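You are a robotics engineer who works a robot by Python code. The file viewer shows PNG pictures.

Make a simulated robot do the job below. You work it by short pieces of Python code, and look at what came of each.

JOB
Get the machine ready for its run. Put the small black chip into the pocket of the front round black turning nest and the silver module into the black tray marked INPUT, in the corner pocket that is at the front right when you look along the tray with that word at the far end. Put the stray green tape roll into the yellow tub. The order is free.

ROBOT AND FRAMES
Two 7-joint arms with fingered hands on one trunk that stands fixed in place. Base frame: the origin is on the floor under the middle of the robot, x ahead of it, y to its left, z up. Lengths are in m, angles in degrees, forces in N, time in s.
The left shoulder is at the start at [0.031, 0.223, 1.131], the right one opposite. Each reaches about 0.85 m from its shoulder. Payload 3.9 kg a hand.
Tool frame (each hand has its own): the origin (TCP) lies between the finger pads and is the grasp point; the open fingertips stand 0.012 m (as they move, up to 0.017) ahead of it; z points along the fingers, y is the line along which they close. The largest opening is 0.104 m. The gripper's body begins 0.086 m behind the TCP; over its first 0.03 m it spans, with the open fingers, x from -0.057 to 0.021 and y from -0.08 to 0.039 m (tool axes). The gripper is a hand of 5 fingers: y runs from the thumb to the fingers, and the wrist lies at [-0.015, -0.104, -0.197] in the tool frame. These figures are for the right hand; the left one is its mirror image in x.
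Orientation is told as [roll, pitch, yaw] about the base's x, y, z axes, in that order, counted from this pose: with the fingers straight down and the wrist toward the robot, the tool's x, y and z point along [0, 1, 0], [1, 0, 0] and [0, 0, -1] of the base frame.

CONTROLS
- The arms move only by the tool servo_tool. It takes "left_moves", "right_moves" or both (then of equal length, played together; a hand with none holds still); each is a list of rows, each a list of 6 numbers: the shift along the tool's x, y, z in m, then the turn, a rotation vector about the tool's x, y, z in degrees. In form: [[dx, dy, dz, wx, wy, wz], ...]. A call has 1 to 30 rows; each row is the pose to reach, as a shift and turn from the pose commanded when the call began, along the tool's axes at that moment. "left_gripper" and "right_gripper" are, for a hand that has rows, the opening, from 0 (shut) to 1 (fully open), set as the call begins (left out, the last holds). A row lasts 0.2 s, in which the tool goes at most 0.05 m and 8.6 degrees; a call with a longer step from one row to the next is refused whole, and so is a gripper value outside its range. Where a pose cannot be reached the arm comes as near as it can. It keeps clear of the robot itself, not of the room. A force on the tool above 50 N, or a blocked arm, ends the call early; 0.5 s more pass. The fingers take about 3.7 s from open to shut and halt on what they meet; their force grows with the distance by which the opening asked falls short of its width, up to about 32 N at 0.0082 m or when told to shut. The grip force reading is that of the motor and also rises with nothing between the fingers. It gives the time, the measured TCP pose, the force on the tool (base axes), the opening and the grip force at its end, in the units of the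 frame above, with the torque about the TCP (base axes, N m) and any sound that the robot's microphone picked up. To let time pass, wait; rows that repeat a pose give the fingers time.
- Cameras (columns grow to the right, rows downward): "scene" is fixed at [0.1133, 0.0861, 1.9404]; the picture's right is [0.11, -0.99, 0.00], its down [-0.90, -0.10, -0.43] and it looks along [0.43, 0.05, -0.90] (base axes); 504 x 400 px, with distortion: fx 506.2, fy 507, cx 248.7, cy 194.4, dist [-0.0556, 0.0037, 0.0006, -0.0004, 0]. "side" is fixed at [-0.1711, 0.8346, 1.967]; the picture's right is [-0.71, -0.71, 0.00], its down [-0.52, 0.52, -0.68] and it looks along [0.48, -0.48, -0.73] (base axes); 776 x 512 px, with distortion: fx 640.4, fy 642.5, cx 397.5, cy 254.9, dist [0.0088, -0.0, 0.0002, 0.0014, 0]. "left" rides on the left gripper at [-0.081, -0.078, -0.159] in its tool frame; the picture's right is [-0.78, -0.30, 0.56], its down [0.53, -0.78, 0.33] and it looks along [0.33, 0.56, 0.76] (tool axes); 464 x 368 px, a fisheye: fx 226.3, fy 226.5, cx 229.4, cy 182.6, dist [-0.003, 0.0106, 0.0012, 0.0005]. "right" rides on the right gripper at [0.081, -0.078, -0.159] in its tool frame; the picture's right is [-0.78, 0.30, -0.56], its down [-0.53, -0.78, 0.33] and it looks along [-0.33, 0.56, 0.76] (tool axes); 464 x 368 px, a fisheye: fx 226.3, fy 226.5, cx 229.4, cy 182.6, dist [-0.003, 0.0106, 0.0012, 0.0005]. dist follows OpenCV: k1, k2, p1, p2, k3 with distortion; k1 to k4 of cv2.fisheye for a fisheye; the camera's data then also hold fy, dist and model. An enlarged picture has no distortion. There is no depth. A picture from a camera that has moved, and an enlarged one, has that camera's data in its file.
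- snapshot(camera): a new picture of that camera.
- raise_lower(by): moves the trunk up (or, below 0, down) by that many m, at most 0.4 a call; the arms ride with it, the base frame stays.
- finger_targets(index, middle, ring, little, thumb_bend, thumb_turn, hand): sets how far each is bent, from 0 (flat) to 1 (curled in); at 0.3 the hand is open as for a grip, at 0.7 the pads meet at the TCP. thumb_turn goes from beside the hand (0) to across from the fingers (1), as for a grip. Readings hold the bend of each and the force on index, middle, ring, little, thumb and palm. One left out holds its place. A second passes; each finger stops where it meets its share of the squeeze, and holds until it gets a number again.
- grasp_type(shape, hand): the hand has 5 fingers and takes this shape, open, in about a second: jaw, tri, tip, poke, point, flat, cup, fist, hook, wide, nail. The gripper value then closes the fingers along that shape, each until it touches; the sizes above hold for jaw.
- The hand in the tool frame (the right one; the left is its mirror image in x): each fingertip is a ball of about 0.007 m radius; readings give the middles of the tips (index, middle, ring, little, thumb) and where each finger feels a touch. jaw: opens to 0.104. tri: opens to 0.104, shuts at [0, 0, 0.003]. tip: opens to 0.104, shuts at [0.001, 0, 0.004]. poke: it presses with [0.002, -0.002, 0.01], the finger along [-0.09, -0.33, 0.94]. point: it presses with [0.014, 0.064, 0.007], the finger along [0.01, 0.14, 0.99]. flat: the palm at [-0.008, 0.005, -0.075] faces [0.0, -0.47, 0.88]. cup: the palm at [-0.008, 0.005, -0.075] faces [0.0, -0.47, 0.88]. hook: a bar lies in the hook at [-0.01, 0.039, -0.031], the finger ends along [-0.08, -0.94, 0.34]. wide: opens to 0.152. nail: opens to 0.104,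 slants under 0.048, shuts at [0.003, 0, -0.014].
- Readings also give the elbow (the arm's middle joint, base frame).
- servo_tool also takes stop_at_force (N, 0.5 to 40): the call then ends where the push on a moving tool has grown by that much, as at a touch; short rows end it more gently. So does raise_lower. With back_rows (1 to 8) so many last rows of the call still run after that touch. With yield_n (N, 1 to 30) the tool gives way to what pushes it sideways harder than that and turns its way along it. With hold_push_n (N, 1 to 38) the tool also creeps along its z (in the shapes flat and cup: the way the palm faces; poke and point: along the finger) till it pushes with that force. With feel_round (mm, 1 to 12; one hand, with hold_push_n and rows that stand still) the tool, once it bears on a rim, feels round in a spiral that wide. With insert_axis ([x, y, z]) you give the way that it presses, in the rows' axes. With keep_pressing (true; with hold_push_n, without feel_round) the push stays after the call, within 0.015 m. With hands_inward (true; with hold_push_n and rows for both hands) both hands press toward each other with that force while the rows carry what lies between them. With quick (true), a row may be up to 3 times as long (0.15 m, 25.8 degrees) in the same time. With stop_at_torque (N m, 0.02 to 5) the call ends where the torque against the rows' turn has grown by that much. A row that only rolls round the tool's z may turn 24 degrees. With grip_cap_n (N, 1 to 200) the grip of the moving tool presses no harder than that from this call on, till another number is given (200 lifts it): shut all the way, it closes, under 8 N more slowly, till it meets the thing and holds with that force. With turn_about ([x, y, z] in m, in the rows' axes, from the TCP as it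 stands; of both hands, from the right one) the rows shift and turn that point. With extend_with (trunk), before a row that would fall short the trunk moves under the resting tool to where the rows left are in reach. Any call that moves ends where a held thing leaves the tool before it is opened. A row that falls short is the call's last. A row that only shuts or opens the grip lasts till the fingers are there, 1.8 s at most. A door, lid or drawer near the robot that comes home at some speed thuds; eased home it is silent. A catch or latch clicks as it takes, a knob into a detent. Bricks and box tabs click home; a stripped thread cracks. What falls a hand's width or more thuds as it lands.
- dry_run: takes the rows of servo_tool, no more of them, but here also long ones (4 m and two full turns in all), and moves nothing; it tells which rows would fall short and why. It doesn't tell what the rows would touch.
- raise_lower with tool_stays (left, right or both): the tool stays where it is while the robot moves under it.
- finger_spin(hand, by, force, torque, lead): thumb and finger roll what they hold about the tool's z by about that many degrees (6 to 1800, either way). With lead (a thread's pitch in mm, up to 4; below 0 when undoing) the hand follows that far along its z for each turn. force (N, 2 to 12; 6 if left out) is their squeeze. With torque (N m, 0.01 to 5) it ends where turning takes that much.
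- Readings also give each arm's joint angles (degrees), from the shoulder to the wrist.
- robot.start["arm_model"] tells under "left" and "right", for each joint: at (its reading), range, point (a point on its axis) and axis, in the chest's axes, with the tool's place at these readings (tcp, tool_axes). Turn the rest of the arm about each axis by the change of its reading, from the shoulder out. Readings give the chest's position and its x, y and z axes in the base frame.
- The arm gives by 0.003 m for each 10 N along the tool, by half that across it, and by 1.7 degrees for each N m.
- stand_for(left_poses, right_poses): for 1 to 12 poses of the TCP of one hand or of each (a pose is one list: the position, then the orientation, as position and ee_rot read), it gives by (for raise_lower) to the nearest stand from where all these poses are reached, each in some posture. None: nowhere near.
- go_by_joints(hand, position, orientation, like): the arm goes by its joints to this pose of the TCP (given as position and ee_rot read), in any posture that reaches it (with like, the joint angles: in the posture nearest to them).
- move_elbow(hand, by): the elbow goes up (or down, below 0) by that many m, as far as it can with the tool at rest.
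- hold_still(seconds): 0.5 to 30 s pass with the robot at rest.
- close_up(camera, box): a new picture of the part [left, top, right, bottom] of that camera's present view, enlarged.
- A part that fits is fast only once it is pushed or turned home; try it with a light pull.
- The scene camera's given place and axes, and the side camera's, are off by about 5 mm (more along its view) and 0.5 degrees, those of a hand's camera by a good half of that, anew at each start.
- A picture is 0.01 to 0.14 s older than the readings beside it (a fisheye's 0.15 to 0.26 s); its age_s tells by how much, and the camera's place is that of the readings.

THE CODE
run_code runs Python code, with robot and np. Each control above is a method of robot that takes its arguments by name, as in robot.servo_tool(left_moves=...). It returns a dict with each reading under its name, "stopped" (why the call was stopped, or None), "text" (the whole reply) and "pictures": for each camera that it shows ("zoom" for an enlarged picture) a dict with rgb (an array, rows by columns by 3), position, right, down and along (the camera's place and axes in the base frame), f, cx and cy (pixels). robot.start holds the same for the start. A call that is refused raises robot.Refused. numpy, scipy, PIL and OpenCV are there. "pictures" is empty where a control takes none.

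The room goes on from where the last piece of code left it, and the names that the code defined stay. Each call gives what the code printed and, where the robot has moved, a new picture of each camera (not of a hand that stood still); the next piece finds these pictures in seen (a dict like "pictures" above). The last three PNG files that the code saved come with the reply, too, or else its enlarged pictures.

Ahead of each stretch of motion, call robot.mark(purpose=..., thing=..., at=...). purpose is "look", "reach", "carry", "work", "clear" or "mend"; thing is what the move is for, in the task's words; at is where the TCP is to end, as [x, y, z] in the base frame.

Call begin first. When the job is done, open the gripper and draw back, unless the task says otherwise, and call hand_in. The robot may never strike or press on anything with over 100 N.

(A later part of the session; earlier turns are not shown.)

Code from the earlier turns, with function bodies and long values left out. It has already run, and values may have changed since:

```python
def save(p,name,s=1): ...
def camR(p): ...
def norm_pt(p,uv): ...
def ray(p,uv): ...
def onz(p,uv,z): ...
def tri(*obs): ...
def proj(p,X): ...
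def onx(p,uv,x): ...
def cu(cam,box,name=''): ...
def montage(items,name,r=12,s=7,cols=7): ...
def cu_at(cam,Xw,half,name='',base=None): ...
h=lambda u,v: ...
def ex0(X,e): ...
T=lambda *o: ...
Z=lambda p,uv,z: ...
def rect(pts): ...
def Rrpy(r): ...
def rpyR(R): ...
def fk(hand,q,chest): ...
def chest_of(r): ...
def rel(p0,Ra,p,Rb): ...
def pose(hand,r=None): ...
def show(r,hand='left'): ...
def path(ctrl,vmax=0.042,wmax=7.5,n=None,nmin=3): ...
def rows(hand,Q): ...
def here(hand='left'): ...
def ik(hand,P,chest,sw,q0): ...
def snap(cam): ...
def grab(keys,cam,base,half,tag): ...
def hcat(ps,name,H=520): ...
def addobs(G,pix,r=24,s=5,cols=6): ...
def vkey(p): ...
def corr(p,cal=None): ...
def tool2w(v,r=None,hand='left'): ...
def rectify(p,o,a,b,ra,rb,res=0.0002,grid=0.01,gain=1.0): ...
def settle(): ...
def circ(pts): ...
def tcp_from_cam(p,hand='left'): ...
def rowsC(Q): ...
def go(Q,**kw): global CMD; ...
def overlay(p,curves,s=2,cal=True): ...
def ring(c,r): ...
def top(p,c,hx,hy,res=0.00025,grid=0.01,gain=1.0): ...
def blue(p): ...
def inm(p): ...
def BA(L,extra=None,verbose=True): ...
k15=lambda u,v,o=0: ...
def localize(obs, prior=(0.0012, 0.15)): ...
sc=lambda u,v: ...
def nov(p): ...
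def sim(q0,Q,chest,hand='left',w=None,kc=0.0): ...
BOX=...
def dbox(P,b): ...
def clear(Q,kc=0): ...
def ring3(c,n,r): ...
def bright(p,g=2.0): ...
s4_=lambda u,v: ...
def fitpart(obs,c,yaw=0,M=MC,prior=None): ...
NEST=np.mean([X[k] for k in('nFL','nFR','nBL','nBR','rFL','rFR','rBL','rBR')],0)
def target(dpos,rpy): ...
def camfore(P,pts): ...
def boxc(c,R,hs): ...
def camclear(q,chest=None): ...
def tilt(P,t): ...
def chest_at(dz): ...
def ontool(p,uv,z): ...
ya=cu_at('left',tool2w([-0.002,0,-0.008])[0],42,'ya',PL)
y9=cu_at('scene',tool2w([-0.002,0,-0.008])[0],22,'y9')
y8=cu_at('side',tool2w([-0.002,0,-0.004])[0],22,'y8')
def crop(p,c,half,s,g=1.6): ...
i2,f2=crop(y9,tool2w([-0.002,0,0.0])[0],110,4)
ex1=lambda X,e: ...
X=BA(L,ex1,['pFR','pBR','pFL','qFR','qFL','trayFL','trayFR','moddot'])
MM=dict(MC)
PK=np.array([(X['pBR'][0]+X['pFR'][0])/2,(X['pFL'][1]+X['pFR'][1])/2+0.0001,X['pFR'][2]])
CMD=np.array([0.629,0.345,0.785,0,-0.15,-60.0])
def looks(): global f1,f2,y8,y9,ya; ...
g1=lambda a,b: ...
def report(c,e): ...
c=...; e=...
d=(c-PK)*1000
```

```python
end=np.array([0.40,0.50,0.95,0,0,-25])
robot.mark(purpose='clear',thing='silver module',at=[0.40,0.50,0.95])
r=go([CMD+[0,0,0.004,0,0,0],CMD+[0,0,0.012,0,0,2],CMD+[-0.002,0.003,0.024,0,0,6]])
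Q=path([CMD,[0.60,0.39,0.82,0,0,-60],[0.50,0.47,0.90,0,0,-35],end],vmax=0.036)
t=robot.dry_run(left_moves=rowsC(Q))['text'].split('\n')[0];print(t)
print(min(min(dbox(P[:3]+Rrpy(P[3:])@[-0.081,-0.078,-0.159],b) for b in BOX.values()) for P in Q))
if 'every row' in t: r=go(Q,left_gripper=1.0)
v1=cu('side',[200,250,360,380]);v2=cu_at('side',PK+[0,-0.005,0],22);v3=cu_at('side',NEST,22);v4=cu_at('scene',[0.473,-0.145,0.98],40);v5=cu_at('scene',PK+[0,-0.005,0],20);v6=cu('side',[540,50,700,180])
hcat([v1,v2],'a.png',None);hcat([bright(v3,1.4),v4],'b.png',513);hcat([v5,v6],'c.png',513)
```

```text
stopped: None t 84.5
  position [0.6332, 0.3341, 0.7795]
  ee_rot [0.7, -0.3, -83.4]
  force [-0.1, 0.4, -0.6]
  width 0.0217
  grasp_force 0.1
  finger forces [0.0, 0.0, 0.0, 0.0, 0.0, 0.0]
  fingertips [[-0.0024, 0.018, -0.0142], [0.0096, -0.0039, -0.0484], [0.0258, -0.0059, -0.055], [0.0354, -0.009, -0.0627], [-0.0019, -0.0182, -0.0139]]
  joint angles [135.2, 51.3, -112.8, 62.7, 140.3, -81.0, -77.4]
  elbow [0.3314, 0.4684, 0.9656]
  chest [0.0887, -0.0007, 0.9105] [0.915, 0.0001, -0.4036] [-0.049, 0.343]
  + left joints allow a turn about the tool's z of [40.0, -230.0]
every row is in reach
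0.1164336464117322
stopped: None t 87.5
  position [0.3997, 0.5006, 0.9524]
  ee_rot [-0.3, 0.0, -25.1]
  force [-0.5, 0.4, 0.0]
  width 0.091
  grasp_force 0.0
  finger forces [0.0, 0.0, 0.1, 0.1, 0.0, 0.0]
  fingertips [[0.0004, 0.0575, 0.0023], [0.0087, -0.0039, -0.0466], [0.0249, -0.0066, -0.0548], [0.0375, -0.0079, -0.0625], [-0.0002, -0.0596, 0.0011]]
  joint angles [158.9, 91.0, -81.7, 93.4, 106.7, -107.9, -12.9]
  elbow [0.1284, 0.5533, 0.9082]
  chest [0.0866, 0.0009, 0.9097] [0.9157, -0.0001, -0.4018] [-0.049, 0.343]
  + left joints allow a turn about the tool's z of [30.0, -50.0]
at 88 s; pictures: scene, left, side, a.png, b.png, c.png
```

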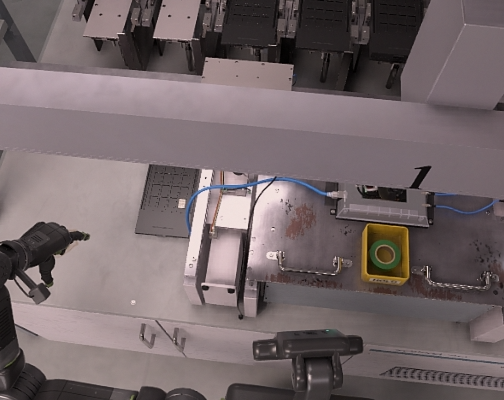

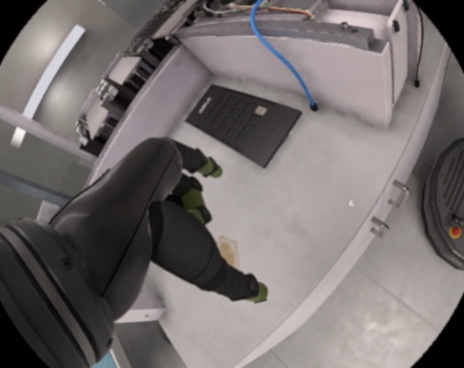

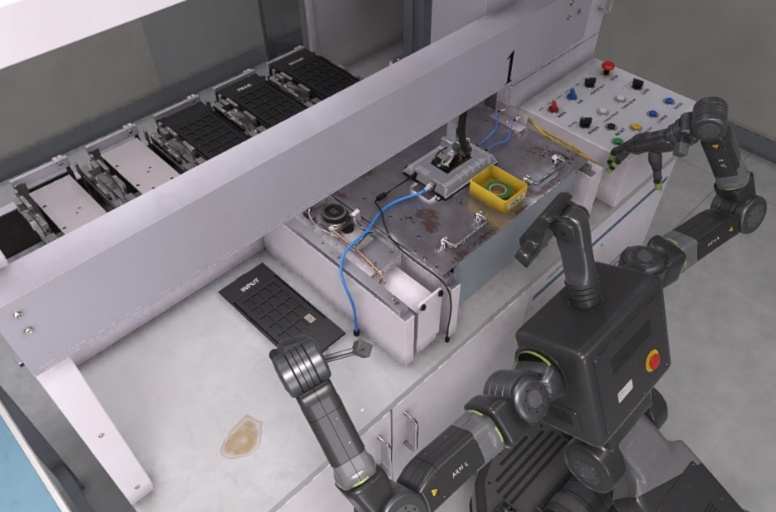

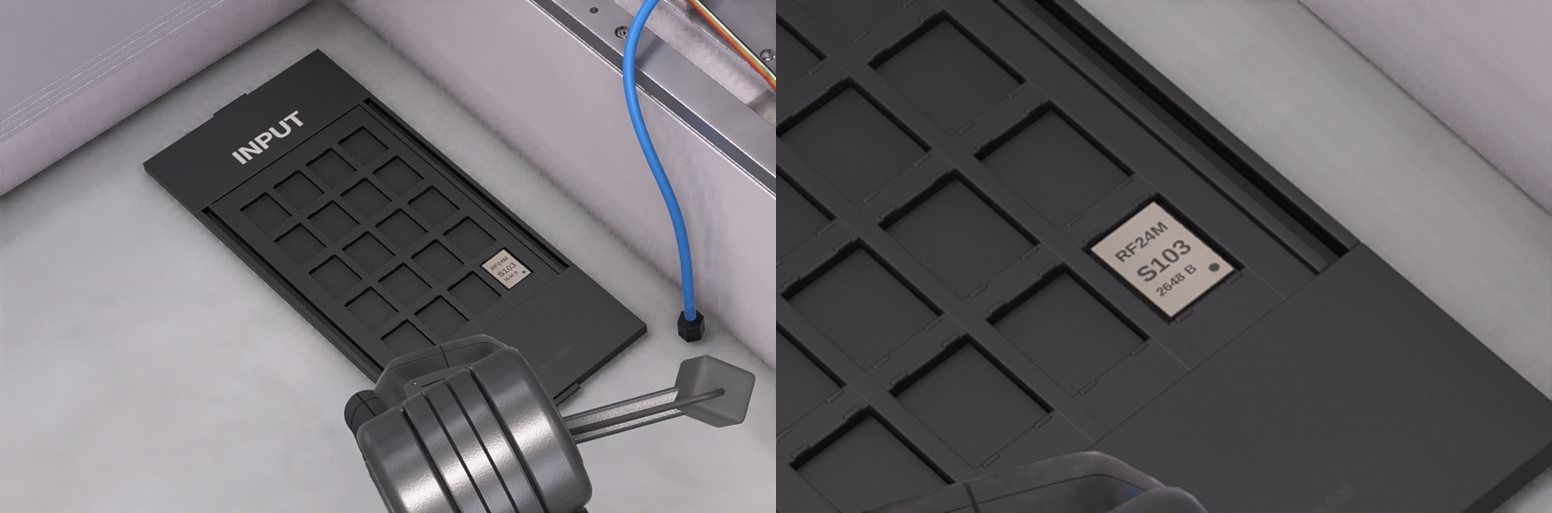

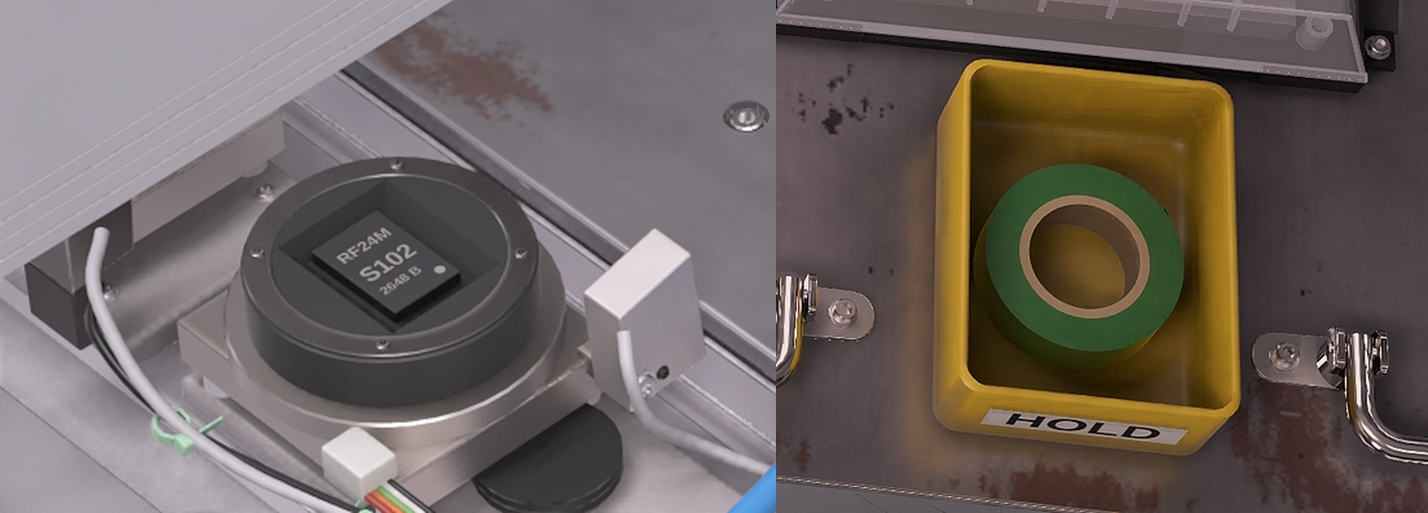

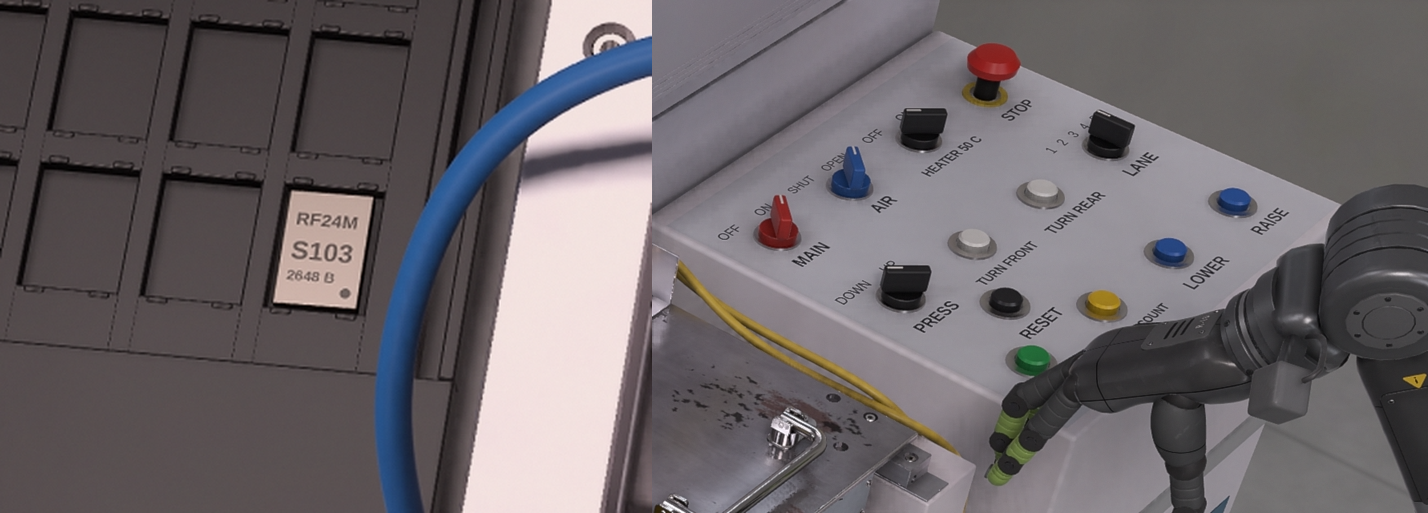

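Request:
hand_in()

```text
Handed in.
```

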